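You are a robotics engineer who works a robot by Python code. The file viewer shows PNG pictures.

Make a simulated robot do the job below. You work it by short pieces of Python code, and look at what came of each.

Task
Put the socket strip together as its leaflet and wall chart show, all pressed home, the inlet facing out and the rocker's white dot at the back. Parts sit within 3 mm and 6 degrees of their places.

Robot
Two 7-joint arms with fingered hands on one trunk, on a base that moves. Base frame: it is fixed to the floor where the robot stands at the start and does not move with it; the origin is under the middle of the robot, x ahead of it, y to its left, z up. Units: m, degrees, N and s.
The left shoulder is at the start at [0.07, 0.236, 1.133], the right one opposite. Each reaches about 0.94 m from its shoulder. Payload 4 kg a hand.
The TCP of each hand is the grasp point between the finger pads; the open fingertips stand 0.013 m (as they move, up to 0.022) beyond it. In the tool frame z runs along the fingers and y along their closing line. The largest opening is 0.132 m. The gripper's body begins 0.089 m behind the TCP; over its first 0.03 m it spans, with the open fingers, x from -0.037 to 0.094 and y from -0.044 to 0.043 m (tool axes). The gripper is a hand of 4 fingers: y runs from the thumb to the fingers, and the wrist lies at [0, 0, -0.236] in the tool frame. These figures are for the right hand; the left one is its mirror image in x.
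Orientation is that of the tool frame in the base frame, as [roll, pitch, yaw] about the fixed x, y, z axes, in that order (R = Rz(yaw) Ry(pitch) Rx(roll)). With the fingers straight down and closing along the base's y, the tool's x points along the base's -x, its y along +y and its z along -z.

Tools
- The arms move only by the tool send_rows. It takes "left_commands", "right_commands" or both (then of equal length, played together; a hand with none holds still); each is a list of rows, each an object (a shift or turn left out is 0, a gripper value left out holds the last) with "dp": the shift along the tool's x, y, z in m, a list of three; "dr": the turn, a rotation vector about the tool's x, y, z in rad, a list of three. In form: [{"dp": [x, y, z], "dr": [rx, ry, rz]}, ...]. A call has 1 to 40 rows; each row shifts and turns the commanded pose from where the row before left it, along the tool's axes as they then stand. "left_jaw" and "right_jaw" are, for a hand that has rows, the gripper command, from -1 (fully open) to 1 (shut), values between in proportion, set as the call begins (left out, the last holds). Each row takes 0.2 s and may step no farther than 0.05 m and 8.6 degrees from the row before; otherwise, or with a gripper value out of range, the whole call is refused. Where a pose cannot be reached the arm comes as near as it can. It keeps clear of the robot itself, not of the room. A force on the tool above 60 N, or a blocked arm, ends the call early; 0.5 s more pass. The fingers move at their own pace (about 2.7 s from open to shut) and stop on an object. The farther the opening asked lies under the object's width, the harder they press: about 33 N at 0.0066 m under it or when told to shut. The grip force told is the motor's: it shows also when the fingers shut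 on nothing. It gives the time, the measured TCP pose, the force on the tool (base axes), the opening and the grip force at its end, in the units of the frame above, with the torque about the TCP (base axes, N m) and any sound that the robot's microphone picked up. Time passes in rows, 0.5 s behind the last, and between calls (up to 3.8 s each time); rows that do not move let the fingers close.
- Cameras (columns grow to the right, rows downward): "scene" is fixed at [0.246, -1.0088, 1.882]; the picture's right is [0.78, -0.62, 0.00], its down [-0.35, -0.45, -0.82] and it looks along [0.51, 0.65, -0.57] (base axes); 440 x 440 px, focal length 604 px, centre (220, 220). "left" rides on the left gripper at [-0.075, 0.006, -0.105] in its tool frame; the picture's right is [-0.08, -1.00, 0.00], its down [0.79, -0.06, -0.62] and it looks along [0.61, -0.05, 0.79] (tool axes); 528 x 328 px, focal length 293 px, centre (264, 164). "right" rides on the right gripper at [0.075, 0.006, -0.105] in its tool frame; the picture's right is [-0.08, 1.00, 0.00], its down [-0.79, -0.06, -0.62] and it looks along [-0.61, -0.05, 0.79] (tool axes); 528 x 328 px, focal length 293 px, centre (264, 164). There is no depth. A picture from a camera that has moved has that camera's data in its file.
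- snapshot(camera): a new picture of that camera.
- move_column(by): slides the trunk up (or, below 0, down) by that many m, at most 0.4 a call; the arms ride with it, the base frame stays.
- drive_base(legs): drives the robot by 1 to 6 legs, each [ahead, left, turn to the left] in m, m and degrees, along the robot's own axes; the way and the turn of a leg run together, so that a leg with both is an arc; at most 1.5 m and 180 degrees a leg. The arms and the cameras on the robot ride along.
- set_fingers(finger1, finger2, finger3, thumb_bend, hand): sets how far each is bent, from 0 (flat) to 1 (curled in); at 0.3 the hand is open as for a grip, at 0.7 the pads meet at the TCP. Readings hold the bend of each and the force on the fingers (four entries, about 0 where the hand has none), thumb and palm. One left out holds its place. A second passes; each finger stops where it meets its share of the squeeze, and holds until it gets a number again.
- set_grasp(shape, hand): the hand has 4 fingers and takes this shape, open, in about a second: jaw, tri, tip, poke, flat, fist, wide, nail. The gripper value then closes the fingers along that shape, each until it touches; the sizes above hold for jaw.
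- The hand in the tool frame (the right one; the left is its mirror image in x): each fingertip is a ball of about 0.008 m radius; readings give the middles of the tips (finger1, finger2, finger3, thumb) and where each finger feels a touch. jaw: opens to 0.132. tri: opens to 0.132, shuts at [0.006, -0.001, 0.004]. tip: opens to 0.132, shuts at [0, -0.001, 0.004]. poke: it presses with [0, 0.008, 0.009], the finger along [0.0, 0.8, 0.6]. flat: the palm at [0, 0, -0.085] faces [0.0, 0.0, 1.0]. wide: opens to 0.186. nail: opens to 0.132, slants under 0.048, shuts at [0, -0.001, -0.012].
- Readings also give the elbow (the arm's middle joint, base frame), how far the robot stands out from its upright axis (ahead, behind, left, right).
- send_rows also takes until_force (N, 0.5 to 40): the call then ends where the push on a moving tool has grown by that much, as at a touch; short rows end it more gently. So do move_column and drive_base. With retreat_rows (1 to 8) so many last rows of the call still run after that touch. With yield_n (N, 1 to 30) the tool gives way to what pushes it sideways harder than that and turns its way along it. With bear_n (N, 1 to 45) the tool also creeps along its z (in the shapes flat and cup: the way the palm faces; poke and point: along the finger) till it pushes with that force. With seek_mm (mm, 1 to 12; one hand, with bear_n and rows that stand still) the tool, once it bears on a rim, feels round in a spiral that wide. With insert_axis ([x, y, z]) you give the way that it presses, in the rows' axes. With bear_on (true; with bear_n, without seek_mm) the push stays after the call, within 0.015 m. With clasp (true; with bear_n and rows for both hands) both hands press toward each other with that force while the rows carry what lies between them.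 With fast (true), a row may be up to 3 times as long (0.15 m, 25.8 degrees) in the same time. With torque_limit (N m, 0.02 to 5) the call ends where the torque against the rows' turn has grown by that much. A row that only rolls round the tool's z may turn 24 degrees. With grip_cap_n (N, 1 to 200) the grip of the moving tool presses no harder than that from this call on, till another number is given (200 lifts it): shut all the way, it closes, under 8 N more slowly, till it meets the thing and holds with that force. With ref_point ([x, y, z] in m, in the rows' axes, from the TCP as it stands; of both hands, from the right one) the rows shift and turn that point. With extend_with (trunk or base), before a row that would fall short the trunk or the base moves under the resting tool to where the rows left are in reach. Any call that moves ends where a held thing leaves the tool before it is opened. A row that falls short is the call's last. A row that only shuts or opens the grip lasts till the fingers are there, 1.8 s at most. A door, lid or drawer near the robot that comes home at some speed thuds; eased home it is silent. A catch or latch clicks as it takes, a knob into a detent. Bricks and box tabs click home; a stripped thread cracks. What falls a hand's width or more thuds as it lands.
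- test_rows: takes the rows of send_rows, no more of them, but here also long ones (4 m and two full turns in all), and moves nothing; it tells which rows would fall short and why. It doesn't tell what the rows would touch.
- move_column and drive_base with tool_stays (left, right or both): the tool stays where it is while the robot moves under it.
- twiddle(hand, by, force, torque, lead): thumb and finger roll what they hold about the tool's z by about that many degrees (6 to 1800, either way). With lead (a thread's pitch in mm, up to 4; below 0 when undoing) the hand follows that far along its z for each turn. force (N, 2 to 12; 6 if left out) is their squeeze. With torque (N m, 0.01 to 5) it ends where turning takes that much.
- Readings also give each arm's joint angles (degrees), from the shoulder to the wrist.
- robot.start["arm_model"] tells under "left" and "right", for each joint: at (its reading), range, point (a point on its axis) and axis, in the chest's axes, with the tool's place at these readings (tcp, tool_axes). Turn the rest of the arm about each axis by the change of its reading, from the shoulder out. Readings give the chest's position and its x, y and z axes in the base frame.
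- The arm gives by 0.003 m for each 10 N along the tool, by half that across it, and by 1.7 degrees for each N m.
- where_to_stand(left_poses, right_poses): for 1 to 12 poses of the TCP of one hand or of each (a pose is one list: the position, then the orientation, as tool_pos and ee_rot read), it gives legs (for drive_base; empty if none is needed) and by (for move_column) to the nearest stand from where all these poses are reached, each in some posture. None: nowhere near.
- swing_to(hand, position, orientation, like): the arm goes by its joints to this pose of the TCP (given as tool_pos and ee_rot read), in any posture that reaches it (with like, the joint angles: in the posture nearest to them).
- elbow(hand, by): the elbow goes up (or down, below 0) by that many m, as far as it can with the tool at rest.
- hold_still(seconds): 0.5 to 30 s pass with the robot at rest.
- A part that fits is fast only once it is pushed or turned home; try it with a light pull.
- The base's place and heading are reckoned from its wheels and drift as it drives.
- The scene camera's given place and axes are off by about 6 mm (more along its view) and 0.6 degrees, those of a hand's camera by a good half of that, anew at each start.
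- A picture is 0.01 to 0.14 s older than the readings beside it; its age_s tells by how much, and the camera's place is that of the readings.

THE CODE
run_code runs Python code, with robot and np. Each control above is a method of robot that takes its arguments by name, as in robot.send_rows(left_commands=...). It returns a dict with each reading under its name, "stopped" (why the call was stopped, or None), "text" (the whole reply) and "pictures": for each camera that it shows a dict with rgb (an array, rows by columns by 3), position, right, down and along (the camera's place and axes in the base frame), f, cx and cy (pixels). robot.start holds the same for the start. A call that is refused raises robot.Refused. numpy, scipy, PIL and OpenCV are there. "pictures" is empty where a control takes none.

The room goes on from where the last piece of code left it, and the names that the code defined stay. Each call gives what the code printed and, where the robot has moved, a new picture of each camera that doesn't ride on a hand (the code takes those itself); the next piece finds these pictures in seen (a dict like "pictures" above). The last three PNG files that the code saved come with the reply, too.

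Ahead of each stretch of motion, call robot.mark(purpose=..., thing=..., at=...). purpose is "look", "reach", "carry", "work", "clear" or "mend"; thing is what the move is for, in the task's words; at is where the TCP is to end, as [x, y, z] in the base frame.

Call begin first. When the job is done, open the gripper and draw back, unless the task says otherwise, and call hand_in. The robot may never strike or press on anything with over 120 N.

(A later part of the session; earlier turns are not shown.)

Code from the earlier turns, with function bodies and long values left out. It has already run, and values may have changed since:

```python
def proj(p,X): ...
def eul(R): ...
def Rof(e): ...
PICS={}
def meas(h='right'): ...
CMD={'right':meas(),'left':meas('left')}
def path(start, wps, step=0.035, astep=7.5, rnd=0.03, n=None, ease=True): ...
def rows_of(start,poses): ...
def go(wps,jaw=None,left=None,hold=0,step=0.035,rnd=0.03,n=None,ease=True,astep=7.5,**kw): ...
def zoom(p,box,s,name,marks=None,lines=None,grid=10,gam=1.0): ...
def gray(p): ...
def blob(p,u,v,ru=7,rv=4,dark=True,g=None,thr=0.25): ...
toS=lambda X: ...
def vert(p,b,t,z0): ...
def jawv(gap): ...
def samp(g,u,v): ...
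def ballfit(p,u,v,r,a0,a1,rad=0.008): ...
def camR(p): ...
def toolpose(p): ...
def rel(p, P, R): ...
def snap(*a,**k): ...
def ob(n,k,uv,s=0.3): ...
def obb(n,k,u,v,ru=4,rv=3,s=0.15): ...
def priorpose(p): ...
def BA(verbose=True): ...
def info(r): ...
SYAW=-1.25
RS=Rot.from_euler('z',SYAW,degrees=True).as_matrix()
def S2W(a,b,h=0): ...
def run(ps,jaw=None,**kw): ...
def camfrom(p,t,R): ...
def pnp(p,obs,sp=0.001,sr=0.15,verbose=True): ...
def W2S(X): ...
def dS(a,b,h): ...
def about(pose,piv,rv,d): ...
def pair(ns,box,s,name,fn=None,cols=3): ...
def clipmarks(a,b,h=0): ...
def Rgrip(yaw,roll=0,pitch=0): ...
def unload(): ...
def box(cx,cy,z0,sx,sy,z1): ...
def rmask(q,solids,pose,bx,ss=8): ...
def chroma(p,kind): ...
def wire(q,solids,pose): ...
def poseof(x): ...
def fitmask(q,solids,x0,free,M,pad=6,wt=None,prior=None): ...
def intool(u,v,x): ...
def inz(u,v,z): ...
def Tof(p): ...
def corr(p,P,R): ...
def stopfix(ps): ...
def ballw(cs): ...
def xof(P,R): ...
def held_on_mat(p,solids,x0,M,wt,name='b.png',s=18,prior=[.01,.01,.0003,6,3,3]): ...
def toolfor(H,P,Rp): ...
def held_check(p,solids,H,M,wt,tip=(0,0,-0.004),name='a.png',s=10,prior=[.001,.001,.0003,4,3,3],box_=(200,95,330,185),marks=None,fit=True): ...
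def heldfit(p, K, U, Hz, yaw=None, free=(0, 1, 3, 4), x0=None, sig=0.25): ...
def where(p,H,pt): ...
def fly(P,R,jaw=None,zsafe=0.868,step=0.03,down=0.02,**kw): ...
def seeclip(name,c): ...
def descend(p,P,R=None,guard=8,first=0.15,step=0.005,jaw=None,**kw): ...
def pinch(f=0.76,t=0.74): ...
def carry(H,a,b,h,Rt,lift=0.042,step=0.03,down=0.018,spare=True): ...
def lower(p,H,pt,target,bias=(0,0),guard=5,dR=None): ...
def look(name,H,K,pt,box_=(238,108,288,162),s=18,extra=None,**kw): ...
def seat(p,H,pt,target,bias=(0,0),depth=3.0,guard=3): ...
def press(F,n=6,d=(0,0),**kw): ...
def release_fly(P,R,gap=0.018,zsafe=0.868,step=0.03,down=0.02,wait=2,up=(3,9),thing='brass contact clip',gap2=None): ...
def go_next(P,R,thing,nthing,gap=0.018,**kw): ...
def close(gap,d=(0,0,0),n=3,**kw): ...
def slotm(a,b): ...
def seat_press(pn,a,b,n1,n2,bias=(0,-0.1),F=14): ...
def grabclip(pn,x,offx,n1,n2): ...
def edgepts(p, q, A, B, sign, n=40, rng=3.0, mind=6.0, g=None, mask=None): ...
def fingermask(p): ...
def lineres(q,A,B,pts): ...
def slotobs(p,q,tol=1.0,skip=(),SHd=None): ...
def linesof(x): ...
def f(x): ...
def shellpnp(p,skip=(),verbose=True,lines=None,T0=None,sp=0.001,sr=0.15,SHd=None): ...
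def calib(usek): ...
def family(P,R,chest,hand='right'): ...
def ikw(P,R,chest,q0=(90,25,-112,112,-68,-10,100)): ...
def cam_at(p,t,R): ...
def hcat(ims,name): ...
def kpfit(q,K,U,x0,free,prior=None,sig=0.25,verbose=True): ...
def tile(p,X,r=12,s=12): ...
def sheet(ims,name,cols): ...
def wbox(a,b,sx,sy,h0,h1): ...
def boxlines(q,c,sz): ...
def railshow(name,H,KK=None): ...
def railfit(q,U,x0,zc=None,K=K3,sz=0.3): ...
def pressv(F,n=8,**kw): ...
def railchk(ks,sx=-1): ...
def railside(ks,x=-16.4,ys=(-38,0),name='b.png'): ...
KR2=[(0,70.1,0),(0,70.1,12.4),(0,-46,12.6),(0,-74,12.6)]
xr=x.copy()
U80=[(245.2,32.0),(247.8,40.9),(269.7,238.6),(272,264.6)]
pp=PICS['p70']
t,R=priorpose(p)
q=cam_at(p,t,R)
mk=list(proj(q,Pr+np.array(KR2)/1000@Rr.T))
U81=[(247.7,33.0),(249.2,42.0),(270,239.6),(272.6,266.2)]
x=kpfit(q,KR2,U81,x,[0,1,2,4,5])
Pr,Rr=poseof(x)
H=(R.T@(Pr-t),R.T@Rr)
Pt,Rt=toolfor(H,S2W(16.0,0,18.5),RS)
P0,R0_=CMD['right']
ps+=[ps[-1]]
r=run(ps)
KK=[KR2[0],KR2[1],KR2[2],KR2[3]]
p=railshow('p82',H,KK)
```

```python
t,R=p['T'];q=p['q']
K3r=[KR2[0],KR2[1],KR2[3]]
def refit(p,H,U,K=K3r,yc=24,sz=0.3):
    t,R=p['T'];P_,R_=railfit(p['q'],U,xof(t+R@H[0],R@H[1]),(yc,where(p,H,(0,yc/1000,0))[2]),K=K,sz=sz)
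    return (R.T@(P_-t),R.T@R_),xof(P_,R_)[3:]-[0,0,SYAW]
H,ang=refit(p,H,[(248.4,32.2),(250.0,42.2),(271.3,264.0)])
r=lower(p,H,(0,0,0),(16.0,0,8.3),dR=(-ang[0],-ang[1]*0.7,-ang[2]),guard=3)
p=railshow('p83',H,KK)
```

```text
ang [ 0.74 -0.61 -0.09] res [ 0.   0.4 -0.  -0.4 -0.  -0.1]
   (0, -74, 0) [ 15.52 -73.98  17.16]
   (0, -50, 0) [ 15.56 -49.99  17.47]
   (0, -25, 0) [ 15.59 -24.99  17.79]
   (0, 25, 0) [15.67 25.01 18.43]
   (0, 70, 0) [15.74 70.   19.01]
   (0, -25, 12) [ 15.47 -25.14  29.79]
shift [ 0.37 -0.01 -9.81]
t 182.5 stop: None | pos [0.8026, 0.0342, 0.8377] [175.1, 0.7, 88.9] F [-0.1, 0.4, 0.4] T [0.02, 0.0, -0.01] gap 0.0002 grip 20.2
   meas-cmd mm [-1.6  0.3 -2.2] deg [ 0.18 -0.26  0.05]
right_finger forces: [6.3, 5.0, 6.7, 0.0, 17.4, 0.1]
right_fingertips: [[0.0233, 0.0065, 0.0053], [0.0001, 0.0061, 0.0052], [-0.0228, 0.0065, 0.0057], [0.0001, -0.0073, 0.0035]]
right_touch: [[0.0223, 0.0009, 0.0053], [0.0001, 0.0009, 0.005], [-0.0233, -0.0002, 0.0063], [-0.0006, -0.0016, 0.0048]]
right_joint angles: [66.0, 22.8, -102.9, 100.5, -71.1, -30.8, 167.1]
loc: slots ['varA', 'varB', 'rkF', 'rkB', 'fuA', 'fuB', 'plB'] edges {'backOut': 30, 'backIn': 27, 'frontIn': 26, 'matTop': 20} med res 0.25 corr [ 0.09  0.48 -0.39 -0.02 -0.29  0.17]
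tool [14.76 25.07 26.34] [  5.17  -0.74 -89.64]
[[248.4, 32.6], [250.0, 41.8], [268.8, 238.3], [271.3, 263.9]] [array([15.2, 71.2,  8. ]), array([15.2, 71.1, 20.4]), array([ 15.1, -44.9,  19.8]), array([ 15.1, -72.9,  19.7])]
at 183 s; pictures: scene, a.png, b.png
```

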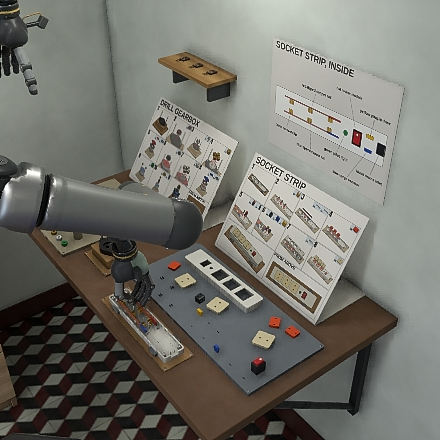

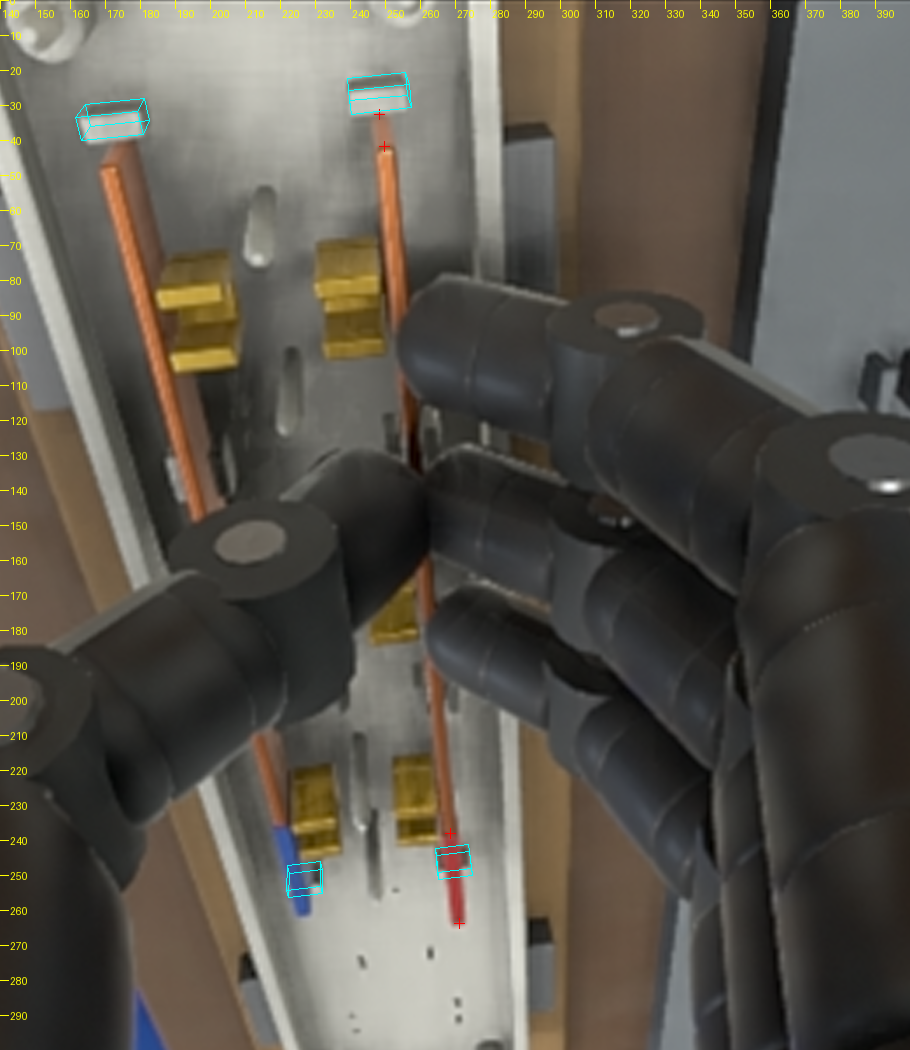

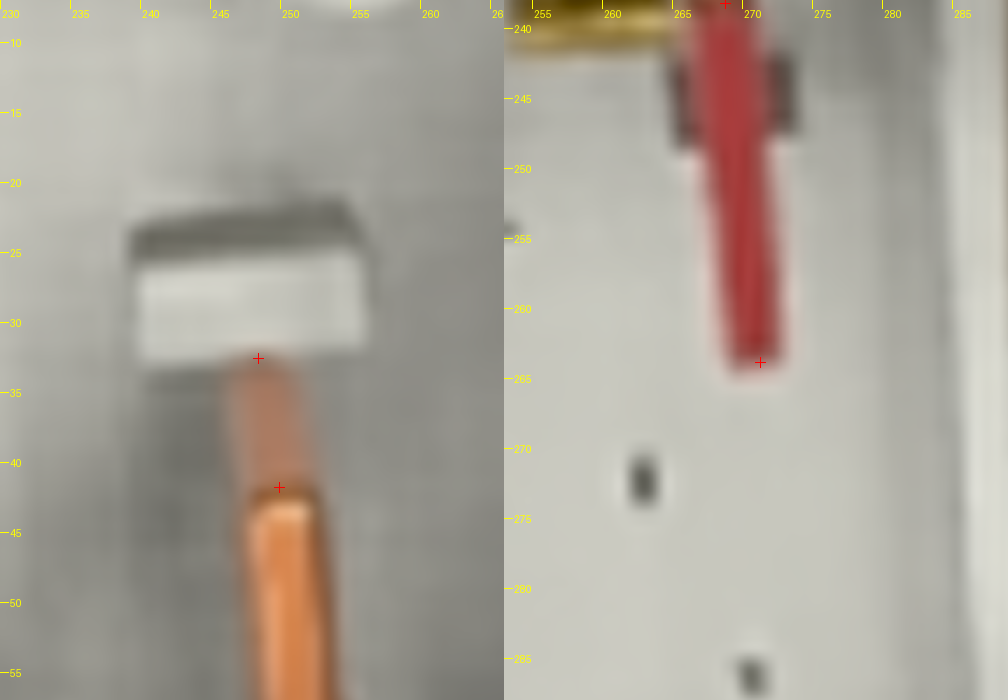

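```python
robot.mark(purpose='work',thing='red-tipped rail',at=[float(v) for v in S2W(15.5,24,19)])
P0,R0_=CMD['right'];piv=P0+R0_@(H[0]+H[1]@np.array([0,0.024,0]))
ps=[about((P0,R0_),piv,(-0.25,0,0),dS(0.45,-1.5,-h)) for h in (0.0,0.5,1.5,2.6,3.6)]
r=run(ps+[ps[-1]],until_force=5);info(r)
if r['stopped']: stopfix(ps)
p=railshow('p84',H,KK)
```

```text
t 183.9 stop: None | pos [0.8041, 0.0336, 0.8336] [175.1, 1.5, 89.0] F [-1.6, -0.4, 0.7] T [-0.05, 0.04, 0.01] gap 0.0002 grip 19.5
   meas-cmd mm [-0.5  1.2 -2.7] deg [-0.37 -0.25  0.15]
right_finger forces: [5.8, 5.0, 7.1, 0.1, 18.7, 0.1]
right_fingertips: [[0.0233, 0.0065, 0.0053], [0.0001, 0.0061, 0.0052], [-0.0228, 0.0065, 0.0057], [0.0001, -0.0073, 0.0035]]
right_touch: [[0.0234, 0.0008, 0.0057], [0.0004, 0.0002, 0.0051], [-0.0235, 0.0, 0.0044], [-0.0001, -0.0021, 0.005]]
right_joint angles: [65.8, 22.2, -103.1, 99.4, -71.5, -31.0, 167.0]
loc: slots ['varB', 'rkF', 'rkB', 'fuA', 'fuB', 'plB'] edges {'backOut': 31, 'backIn': 29, 'frontIn': 29, 'matTop': 20} med res 0.25 corr [-0.1  -0.67 -1.21 -0.04 -0.21  0.11]
tool [15.71 22.69 22.4 ] [  5.15  -1.55 -89.62]
[[248.4, 32.6], [250.0, 41.8], [268.8, 238.3], [271.3, 263.9]] [array([16.1, 68.6,  3.4]), array([16.1, 68.7, 15.8]), array([ 16. , -47.4,  16.9]), array([ 16. , -75.4,  17.1])]
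at 184 s; pictures: scene, a.png, b.png
```

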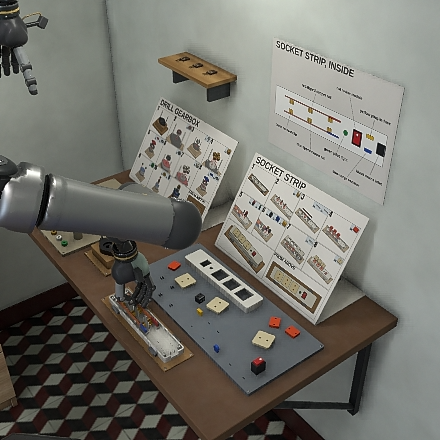

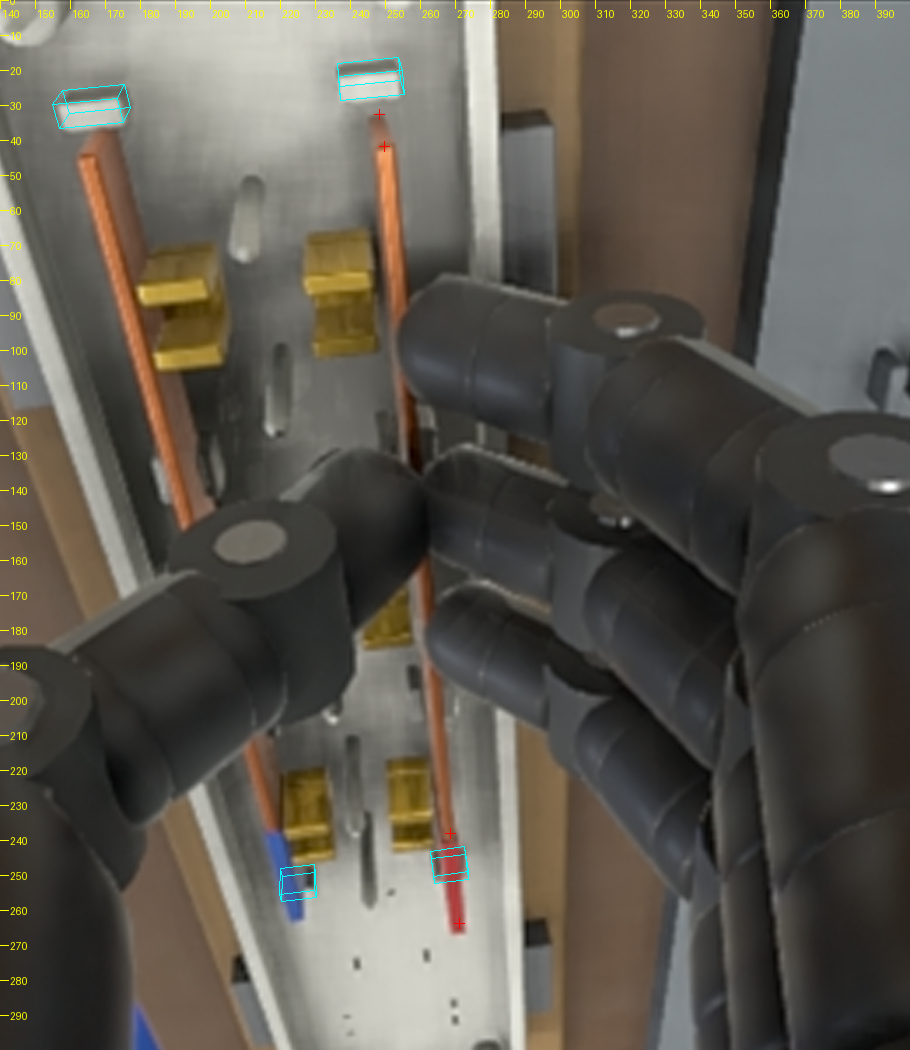

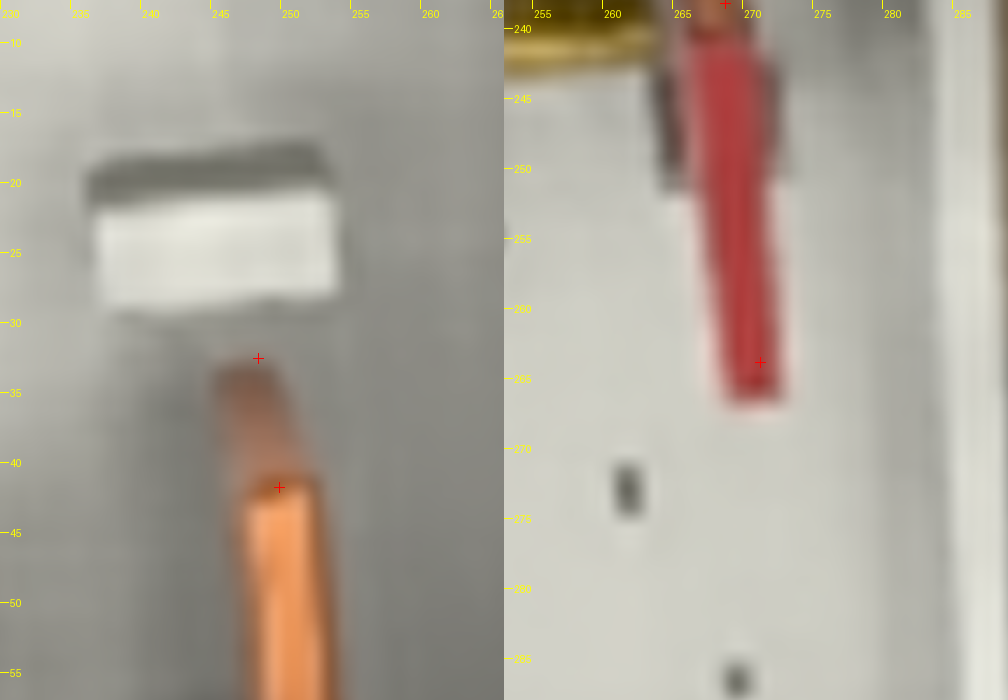

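```python
H,ang=refit(p,H,[(247.2,32.8),(250.0,41.8),(270.8,266.8)])
P0,R0_=CMD['right'];piv=P0+R0_@(H[0]+H[1]@np.array([0,0.024,0]))
ps=[about((P0,R0_),piv,(0.25,-0.5,0),dS(-0.2,1.0,0)),about((P0,R0_),piv,(0.7,-1,0),dS(-0.3,1.7,0))]
r=run(ps+[ps[-1]]);info(r)
p=railshow('p85',H,KK)
```

```text
ang [-1.55  2.03 -0.32] res [ 0.1  0.3 -0.1 -0.3 -0.  -0.1]
   (0, -74, 0) [ 15.02 -75.83   6.49]
   (0, -50, 0) [ 15.13 -51.83   5.85]
   (0, -25, 0) [ 15.24 -26.84   5.17]
   (0, 25, 0) [15.47 23.14  3.82]
   (0, 70, 0) [15.68 68.12  2.61]
   (0, -25, 12) [ 15.67 -26.52  17.16]
t 184.8 stop: None | pos [0.8044, 0.0336, 0.833] [174.2, 0.7, 89.0] F [-0.2, -0.4, -1.1] T [-0.01, -0.02, 0.05] gap 0.0002 grip 20.2
   meas-cmd mm [ 0.3 -0.3 -3.3] deg [-0.26 -0.15  0.16]
right_finger forces: [6.5, 4.8, 6.7, 0.0, 17.6, 0.0]
right_fingertips: [[0.0233, 0.0065, 0.0053], [0.0001, 0.0061, 0.0052], [-0.0228, 0.0065, 0.0057], [0.0001, -0.0073, 0.0035]]
right_touch: [[0.0232, 0.0008, 0.0051], [-0.0001, -0.0001, 0.0045], [-0.0235, 0.0005, 0.0051], [0.0, -0.0018, 0.0054]]
right_joint angles: [65.5, 22.9, -103.1, 100.3, -70.3, -31.9, 166.6]
loc: slots ['varA', 'varB', 'rkF', 'rkB', 'fuA', 'fuB', 'plB'] edges {'backOut': 32, 'backIn': 29, 'frontIn': 30, 'matTop': 19} med res 0.25 corr [-0.68  0.19 -0.47  0.02 -0.2   0.11]
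tool [15.42 24.25 21.96] [  5.88  -0.64 -89.61]
[[247.3, 33.1], [249.9, 41.5], [268.4, 240.4], [270.8, 266.7]] [array([15.6, 70.1,  2.9]), array([15.9, 70.2, 15.3]), array([ 15.4, -45.9,  16.8]), array([ 15.3, -73.9,  17.1])]
at 185 s; pictures: scene, a.png, b.png
```

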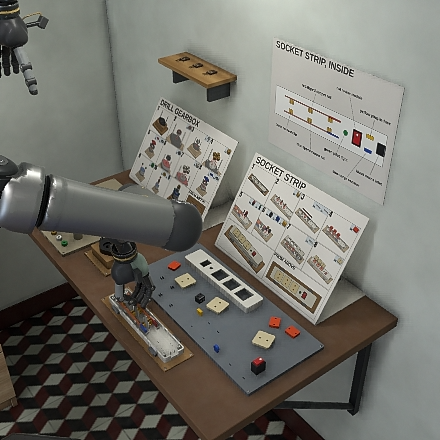

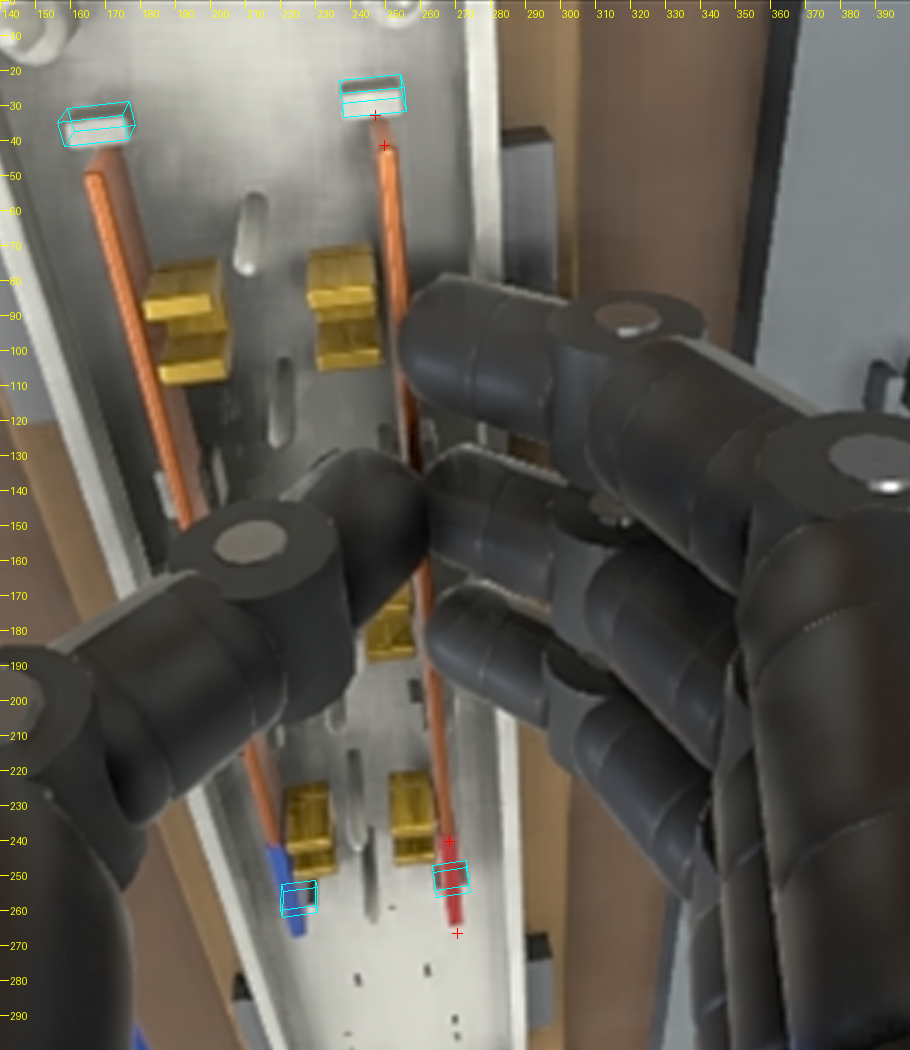

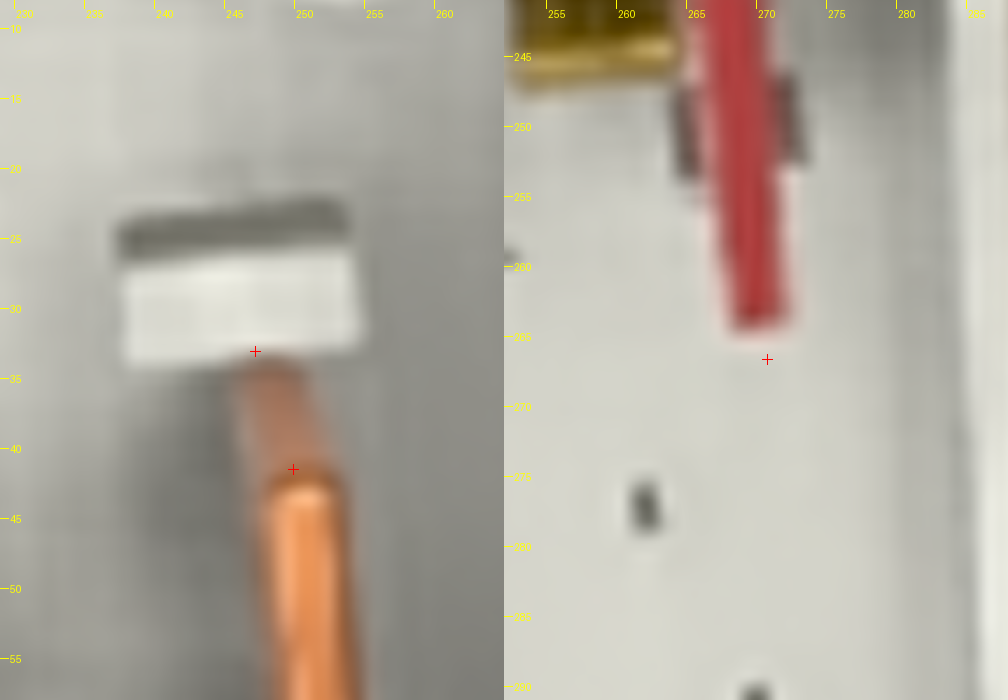

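```python
H,ang=refit(p,H,[(248.0,33.0),(250.6,42.2),(270.3,264.6)])
r=press(14,8)
p=railshow('p86',H,KK)
```

```text
ang [ 0.34  0.96 -0.37] res [ 0.   0.1 -0.  -0.1 -0.  -0. ]
   (0, -74, 0) [ 14.93 -73.82   2.84]
   (0, -50, 0) [ 15.09 -49.82   2.98]
   (0, -25, 0) [ 15.25 -24.82   3.13]
   (0, 25, 0) [15.58 25.18  3.43]
   (0, 70, 0) [15.88 70.18  3.69]
   (0, -25, 12) [ 15.45 -24.89  15.13]
t 186.5 stop: None | pos [0.8039, 0.0335, 0.8299] [174.1, 0.3, 88.9] F [-2.7, -2.4, 13.1] T [0.08, -0.05, 0.01] gap 0.0002 grip 20.3
   meas-cmd mm [-0.2 -0.4 -6.4] deg [ 0.13 -0.26  0.06]
right_mean force: [-2.86, -2.04, 11.5]
right_finger forces: [13.6, 6.8, 9.2, 0.0, 22.7, 0.0]
right_fingertips: [[0.023, 0.0059, 0.0042], [0.0003, 0.0057, 0.0043], [-0.0222, 0.005, 0.0042], [0.0001, -0.0073, 0.0035]]
right_touch: [[0.0234, 0.0043, 0.0073], [-0.0011, 0.002, 0.006], [-0.0226, 0.0013, 0.0059], [-0.0001, -0.0027, 0.0039]]
right_joint angles: [65.1, 23.0, -103.1, 99.7, -69.4, -32.2, 165.5]
loc: slots ['varB', 'rkF', 'rkB', 'fuA', 'fuB', 'plB'] edges {'backOut': 33, 'backIn': 29, 'frontIn': 30, 'matTop': 18} med res 0.25 corr [ 0.31  0.4  -1.   -0.04 -0.19  0.17]
tool [16.01 24.5  19.03] [  6.08  -0.38 -89.58]
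[[248.0, 33.1], [250.6, 42.1], [268.0, 238.8], [270.3, 264.6]] [array([16.5, 70.6,  1. ]), array([16.7, 70.5, 13.4]), array([ 16. , -45.6,  12.3]), array([ 15.8, -73.6,  12. ])]
at 187 s; pictures: scene, a.png, b.png
```

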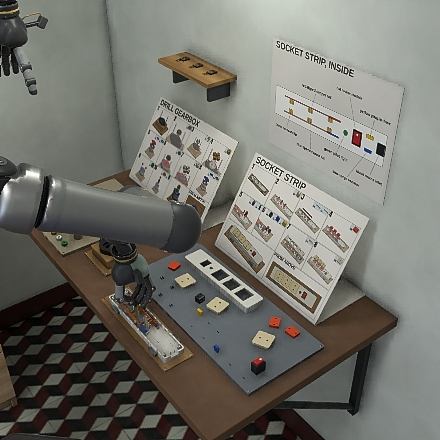

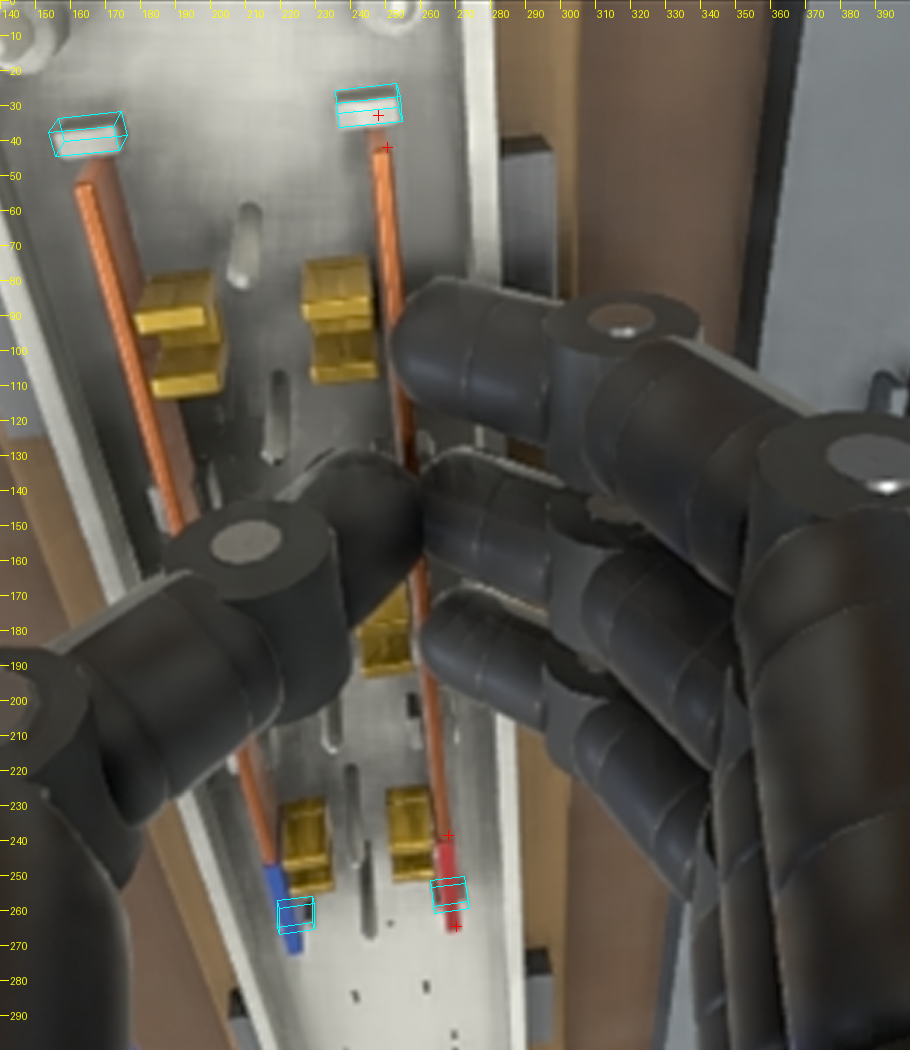

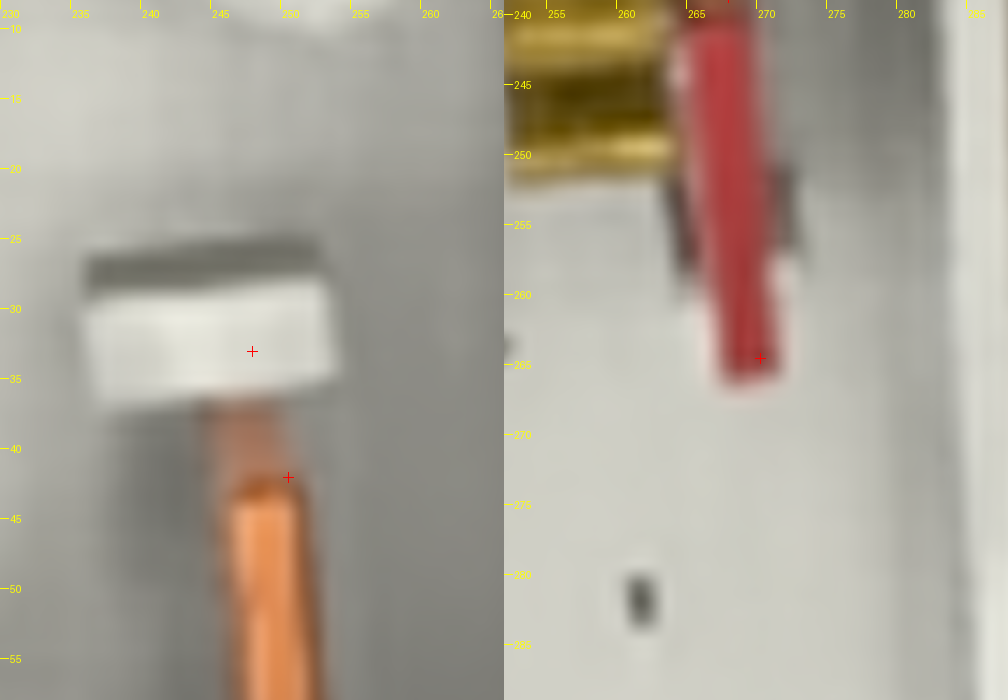

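```python
q=p['q']
hcat([zoom(p,(152,35,182,65),14,None,gam=.8,grid=5),zoom(p,(208,238,238,280),14,None,gam=.8,grid=5),zoom(p,(255,232,285,274),14,None,gam=.8,grid=5)],'b.png')
xx=kpfit(q,KR2[1:],[(248.7,43.0),(267.4,240.6),(269.6,266.3)],np.r_[S2W(15.5,0,1),0,0,SYAW],[0,1,2,3,5])
xx=kpfit(q,KR2[1:],[(164,52),(218,247),(224.2,272.3)],np.r_[S2W(-15.5,0,1),0,0,SYAW],[0,1,2,3,5])
```

```text
fit: shell [15.59  0.73  1.69] ang [ 0.69  0.   -0.26] res [ 0.  -0.  -0.1  0.   0.1 -0. ]
fit: shell [-14.7    0.89   1.92] ang [ 0.93  0.   -0.24] res [ 0.  -0.  -0.4  0.1  0.3 -0.1]
at 187 s; pictures: b.png
```

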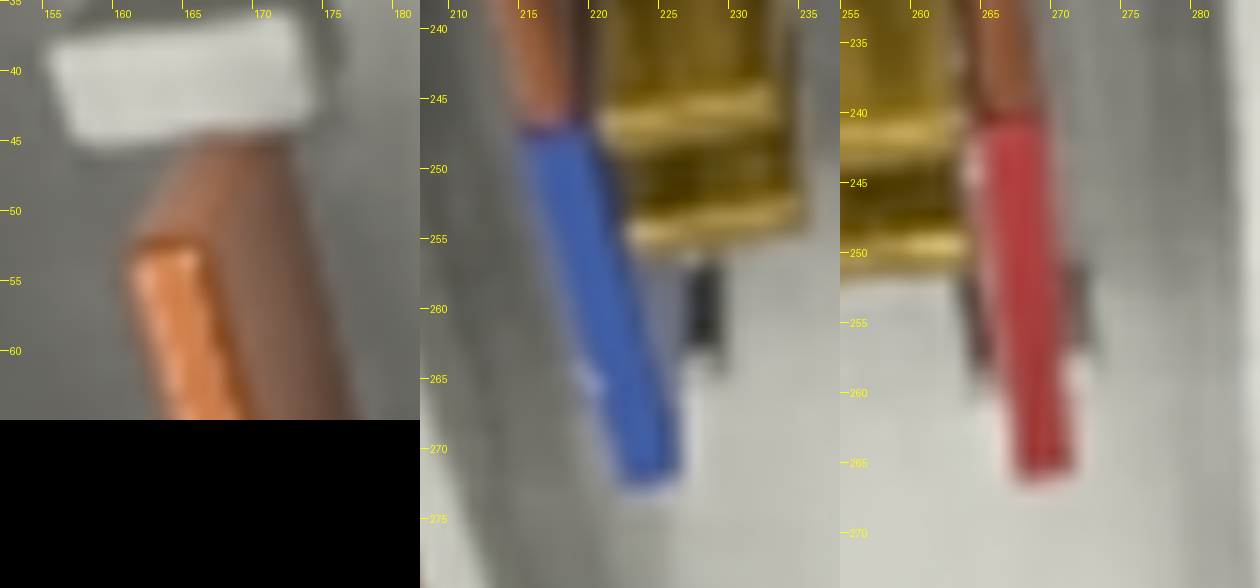

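```python
P0,R0_=CMD['right'];m=meas()[0];Pu=np.array([P0[0],P0[1],m[2]])
r=run([(Pu+[0,0,0.0],R0_),(Pu+[0,0,0.002],R0_),(Pu+[0,0,0.0038],R0_)]+[(Pu+[0,0,0.0038],R0_)]*2);info(r)
p=railshow('p87',H,KK)
```

```text
t 187.6 stop: None | pos [0.8051, 0.0344, 0.8325] [174.3, 0.2, 89.2] F [-2.4, -1.0, -2.3] T [-0.02, 0.0, 0.06] gap 0.0002 grip 19.6
   meas-cmd mm [ 1.   0.5 -1.2] deg [ 0.24 -0.06  0.36]
right_mean force: [-2.74, -1.14, -1.16]
right_finger forces: [4.7, 4.2, 6.9, 0.0, 18.3, 0.0]
right_fingertips: [[0.0235, 0.0057, 0.0056], [0.0003, 0.0057, 0.0043], [-0.0222, 0.005, 0.0042], [0.0001, -0.0073, 0.0035]]
right_touch: [[0.0228, -0.0004, 0.006], [0.0002, -0.0007, 0.0054], [-0.0229, -0.0009, 0.0052], [-0.001, -0.0017, 0.0045]]
right_joint angles: [65.3, 23.1, -102.8, 100.2, -70.0, -32.0, 166.0]
loc: slots ['varA', 'varB', 'rkF', 'rkB', 'fuA', 'fuB', 'plB'] edges {'backOut': 33, 'backIn': 30, 'frontIn': 29, 'matTop': 19} med res 0.25 corr [-1.02 -0.31 -0.85 -0.11 -0.11  0.08]
tool [16.37 24.7  21.5 ] [  5.85  -0.42 -89.5 ]
[[248.0, 33.1], [250.6, 42.1], [268.0, 238.8], [270.3, 264.6]] [array([16.7, 70.8,  3.4]), array([16.9, 70.7, 15.8]), array([ 16.4, -45.4,  14.9]), array([ 16.3, -73.4,  14.6])]
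at 188 s; pictures: scene, a.png, b.png
```

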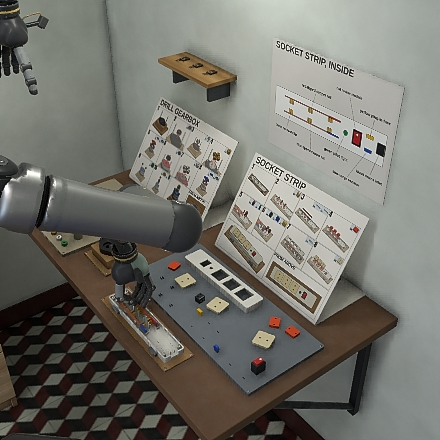

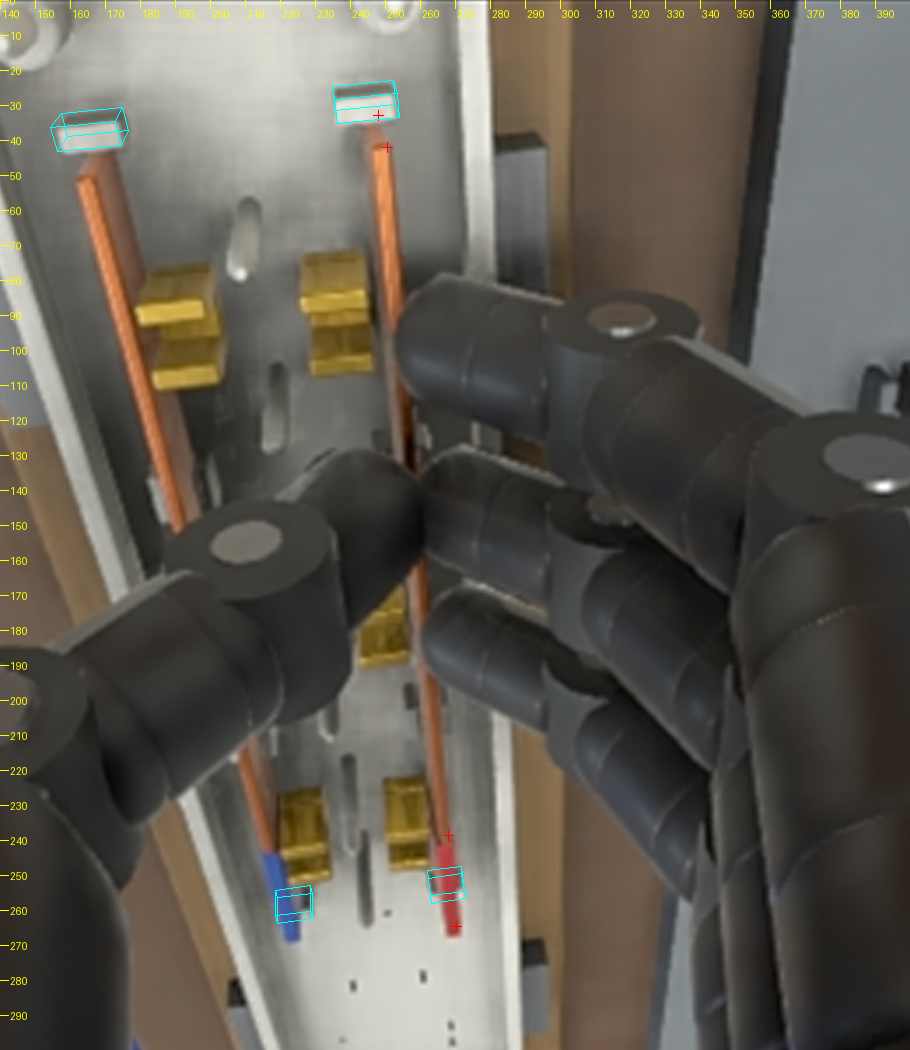

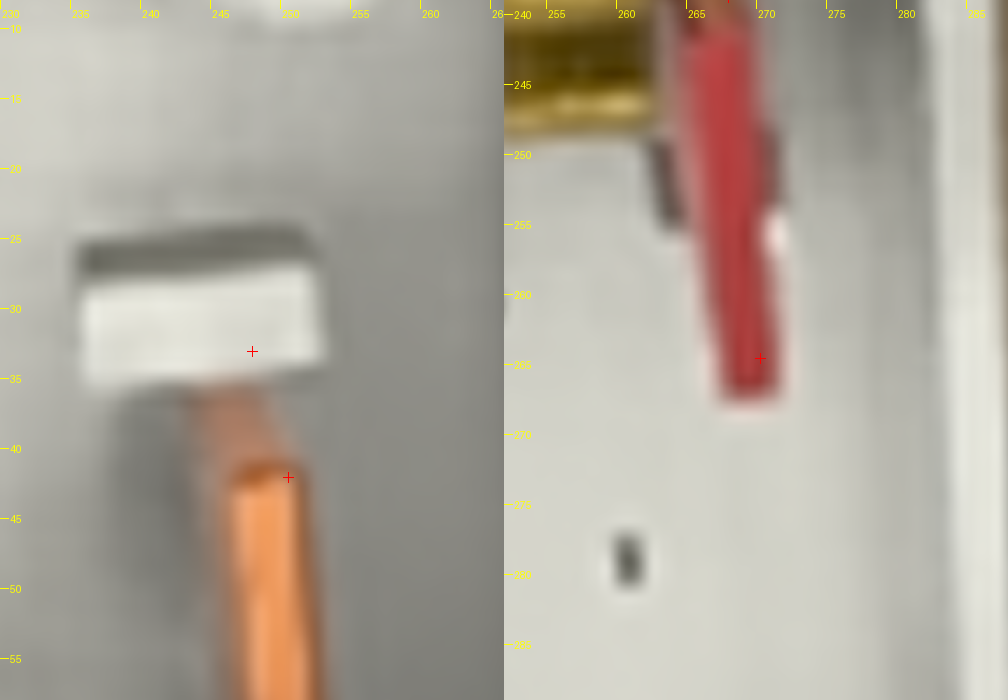

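```python
P0,R0_=CMD['right']
ps=[(P0+dS(-0.6,-0.2,2.5),R0_),(P0+dS(-1.0,-0.4,5.5),R0_),(P0+dS(-1.1,-0.5,7.0),R0_)]
r=run(ps+[ps[-1]]);info(r)
p=railshow('p88',H,KK)
```

```text
t 188.6 stop: None | pos [0.804, 0.0333, 0.8412] [174.2, 0.2, 89.2] F [0.9, -0.8, -0.1] T [0.05, -0.03, 0.04] gap 0.0002 grip 19.7
   meas-cmd mm [ 1.1 -0.1  0.5] deg [ 0.24 -0.16  0.36]
right_finger forces: [5.7, 4.7, 7.1, 0.1, 17.1, 0.0]
right_fingertips: [[0.0235, 0.0057, 0.0056], [-0.0007, 0.0069, 0.0046], [-0.0222, 0.005, 0.0042], [0.0001, -0.0073, 0.0035]]
right_touch: [[0.0229, 0.0009, 0.0065], [0.0, 0.0005, 0.0056], [-0.0232, -0.0003, 0.0044], [0.0002, -0.0023, 0.0048]]
right_joint angles: [65.8, 23.4, -102.4, 101.5, -71.1, -31.9, 167.1]
loc: slots ['rkF', 'rkB', 'fuA', 'fuB', 'plB'] edges {'backOut': 31, 'backIn': 28, 'frontIn': 29, 'matTop': 20} med res 0.25 corr [-0.3   0.53 -2.14 -0.12 -0.18  0.01]
tool [15.9  24.91 28.91] [  6.01  -0.39 -89.54]
[[248.0, 33.1], [250.6, 42.1], [268.0, 238.8], [270.3, 264.6]] [array([16.3, 71. , 10.8]), array([16.5, 70.9, 23.2]), array([ 15.9, -45.2,  22.2]), array([ 15.8, -73.2,  21.9])]
at 189 s; pictures: scene, a.png, b.png
```

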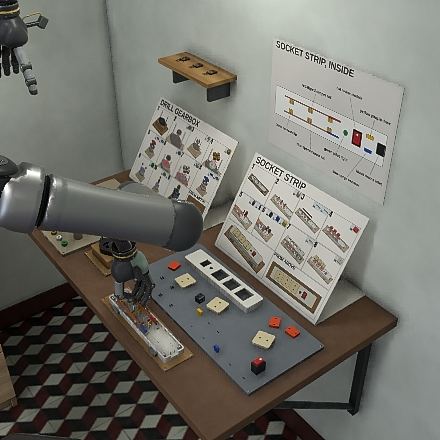

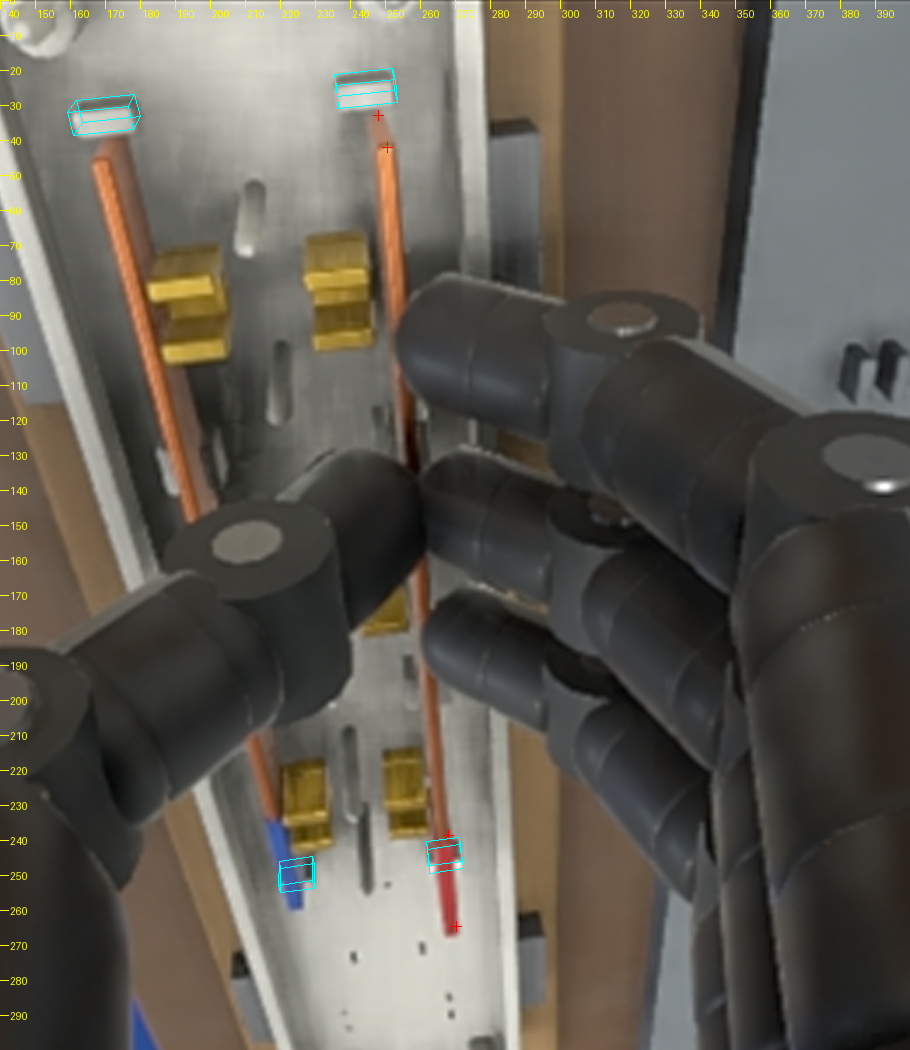

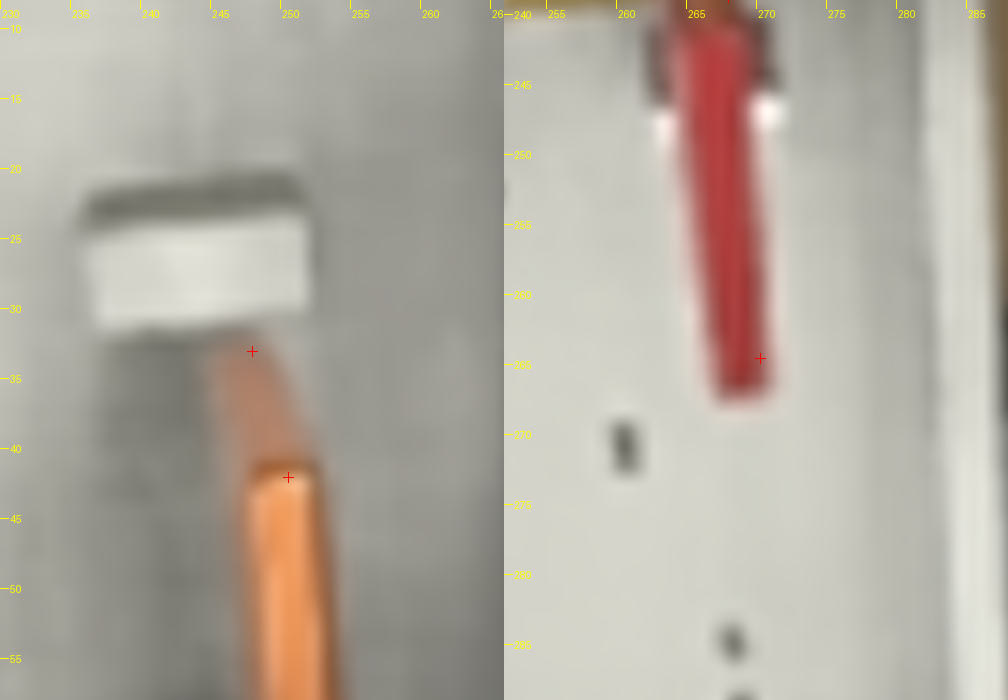

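```python
H,ang=refit(p,H,[(246.8,31.8),(250.3,41.3),(269.0,267.3)],sz=1.0)
w=where(p,H,(0,0,0));print(w)
P0,R0_=CMD['right'];piv=P0+R0_@(H[0]+H[1]@np.array([0,0.024,0]))
dR=(-ang[0]*0.8,-1.5,-ang[2]*0.5);d=np.array([15.5,0])-w[:2]
ps=[about((P0,R0_),piv,dR,dS(d[0]*0.7,d[1]*0.7,-h)) for h in (0.5,2.0,3.5,5.0,6.5,7.5)]
r=run(ps,until_force=4);info(r)
if r['stopped']: stopfix(ps)
p=railshow('p89',H,KK)
```

```text
ang [-0.11  2.3  -0.71] res [ 0.1  0.5 -0.1 -0.5 -0.  -0.1]
   (0, -74, 0) [ 14.14 -72.65  11.5 ]
   (0, -50, 0) [ 14.44 -48.66  11.46]
   (0, -25, 0) [ 14.75 -23.66  11.41]
   (0, 25, 0) [15.36 26.34 11.31]
   (0, 70, 0) [15.92 71.34 11.22]
   (0, -25, 12) [ 15.23 -23.64  23.4 ]
[15.0533  1.3408 11.36  ]
t 190.1 stop: None | pos [0.8031, 0.0339, 0.8338] [172.7, 0.3, 89.1] F [0.2, -0.3, -0.8] T [0.02, 0.01, -0.02] gap 0.0002 grip 19.8
   meas-cmd mm [0.3 1.4 0.6] deg [ 0.06 -0.16 -0.09]
right_finger forces: [5.6, 4.3, 7.3, 0.1, 16.3, 0.1]
right_fingertips: [[0.0235, 0.0057, 0.0056], [-0.0007, 0.0069, 0.0046], [-0.0222, 0.005, 0.0042], [0.0001, -0.0073, 0.0035]]
right_touch: [[0.023, -0.0002, 0.0055], [0.0002, 0.0, 0.0049], [-0.023, -0.0005, 0.0051], [-0.0008, -0.0019, 0.0051]]
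right_joint angles: [64.9, 23.5, -103.2, 101.6, -69.7, -34.6, 166.8]
loc: slots ['rkF', 'rkB', 'fuA', 'fuB', 'plB'] edges {'backOut': 32, 'backIn': 29, 'frontIn': 30, 'matTop': 20} med res 0.26 corr [ 0.35 -0.87 -0.71 -0.06 -0.22  0.12]
tool [15.21 23.47 21.87] [  7.61  -0.41 -89.52]
[[246.9, 32.3], [250.2, 40.8], [266.8, 240.9], [269.0, 267.2]] [array([15.7, 70. ,  4.2]), array([15.8, 70. , 16.6]), array([ 14.5, -46.1,  17. ]), array([ 14.1, -74.1,  17. ])]
at 190 s; pictures: scene, a.png, b.png
```

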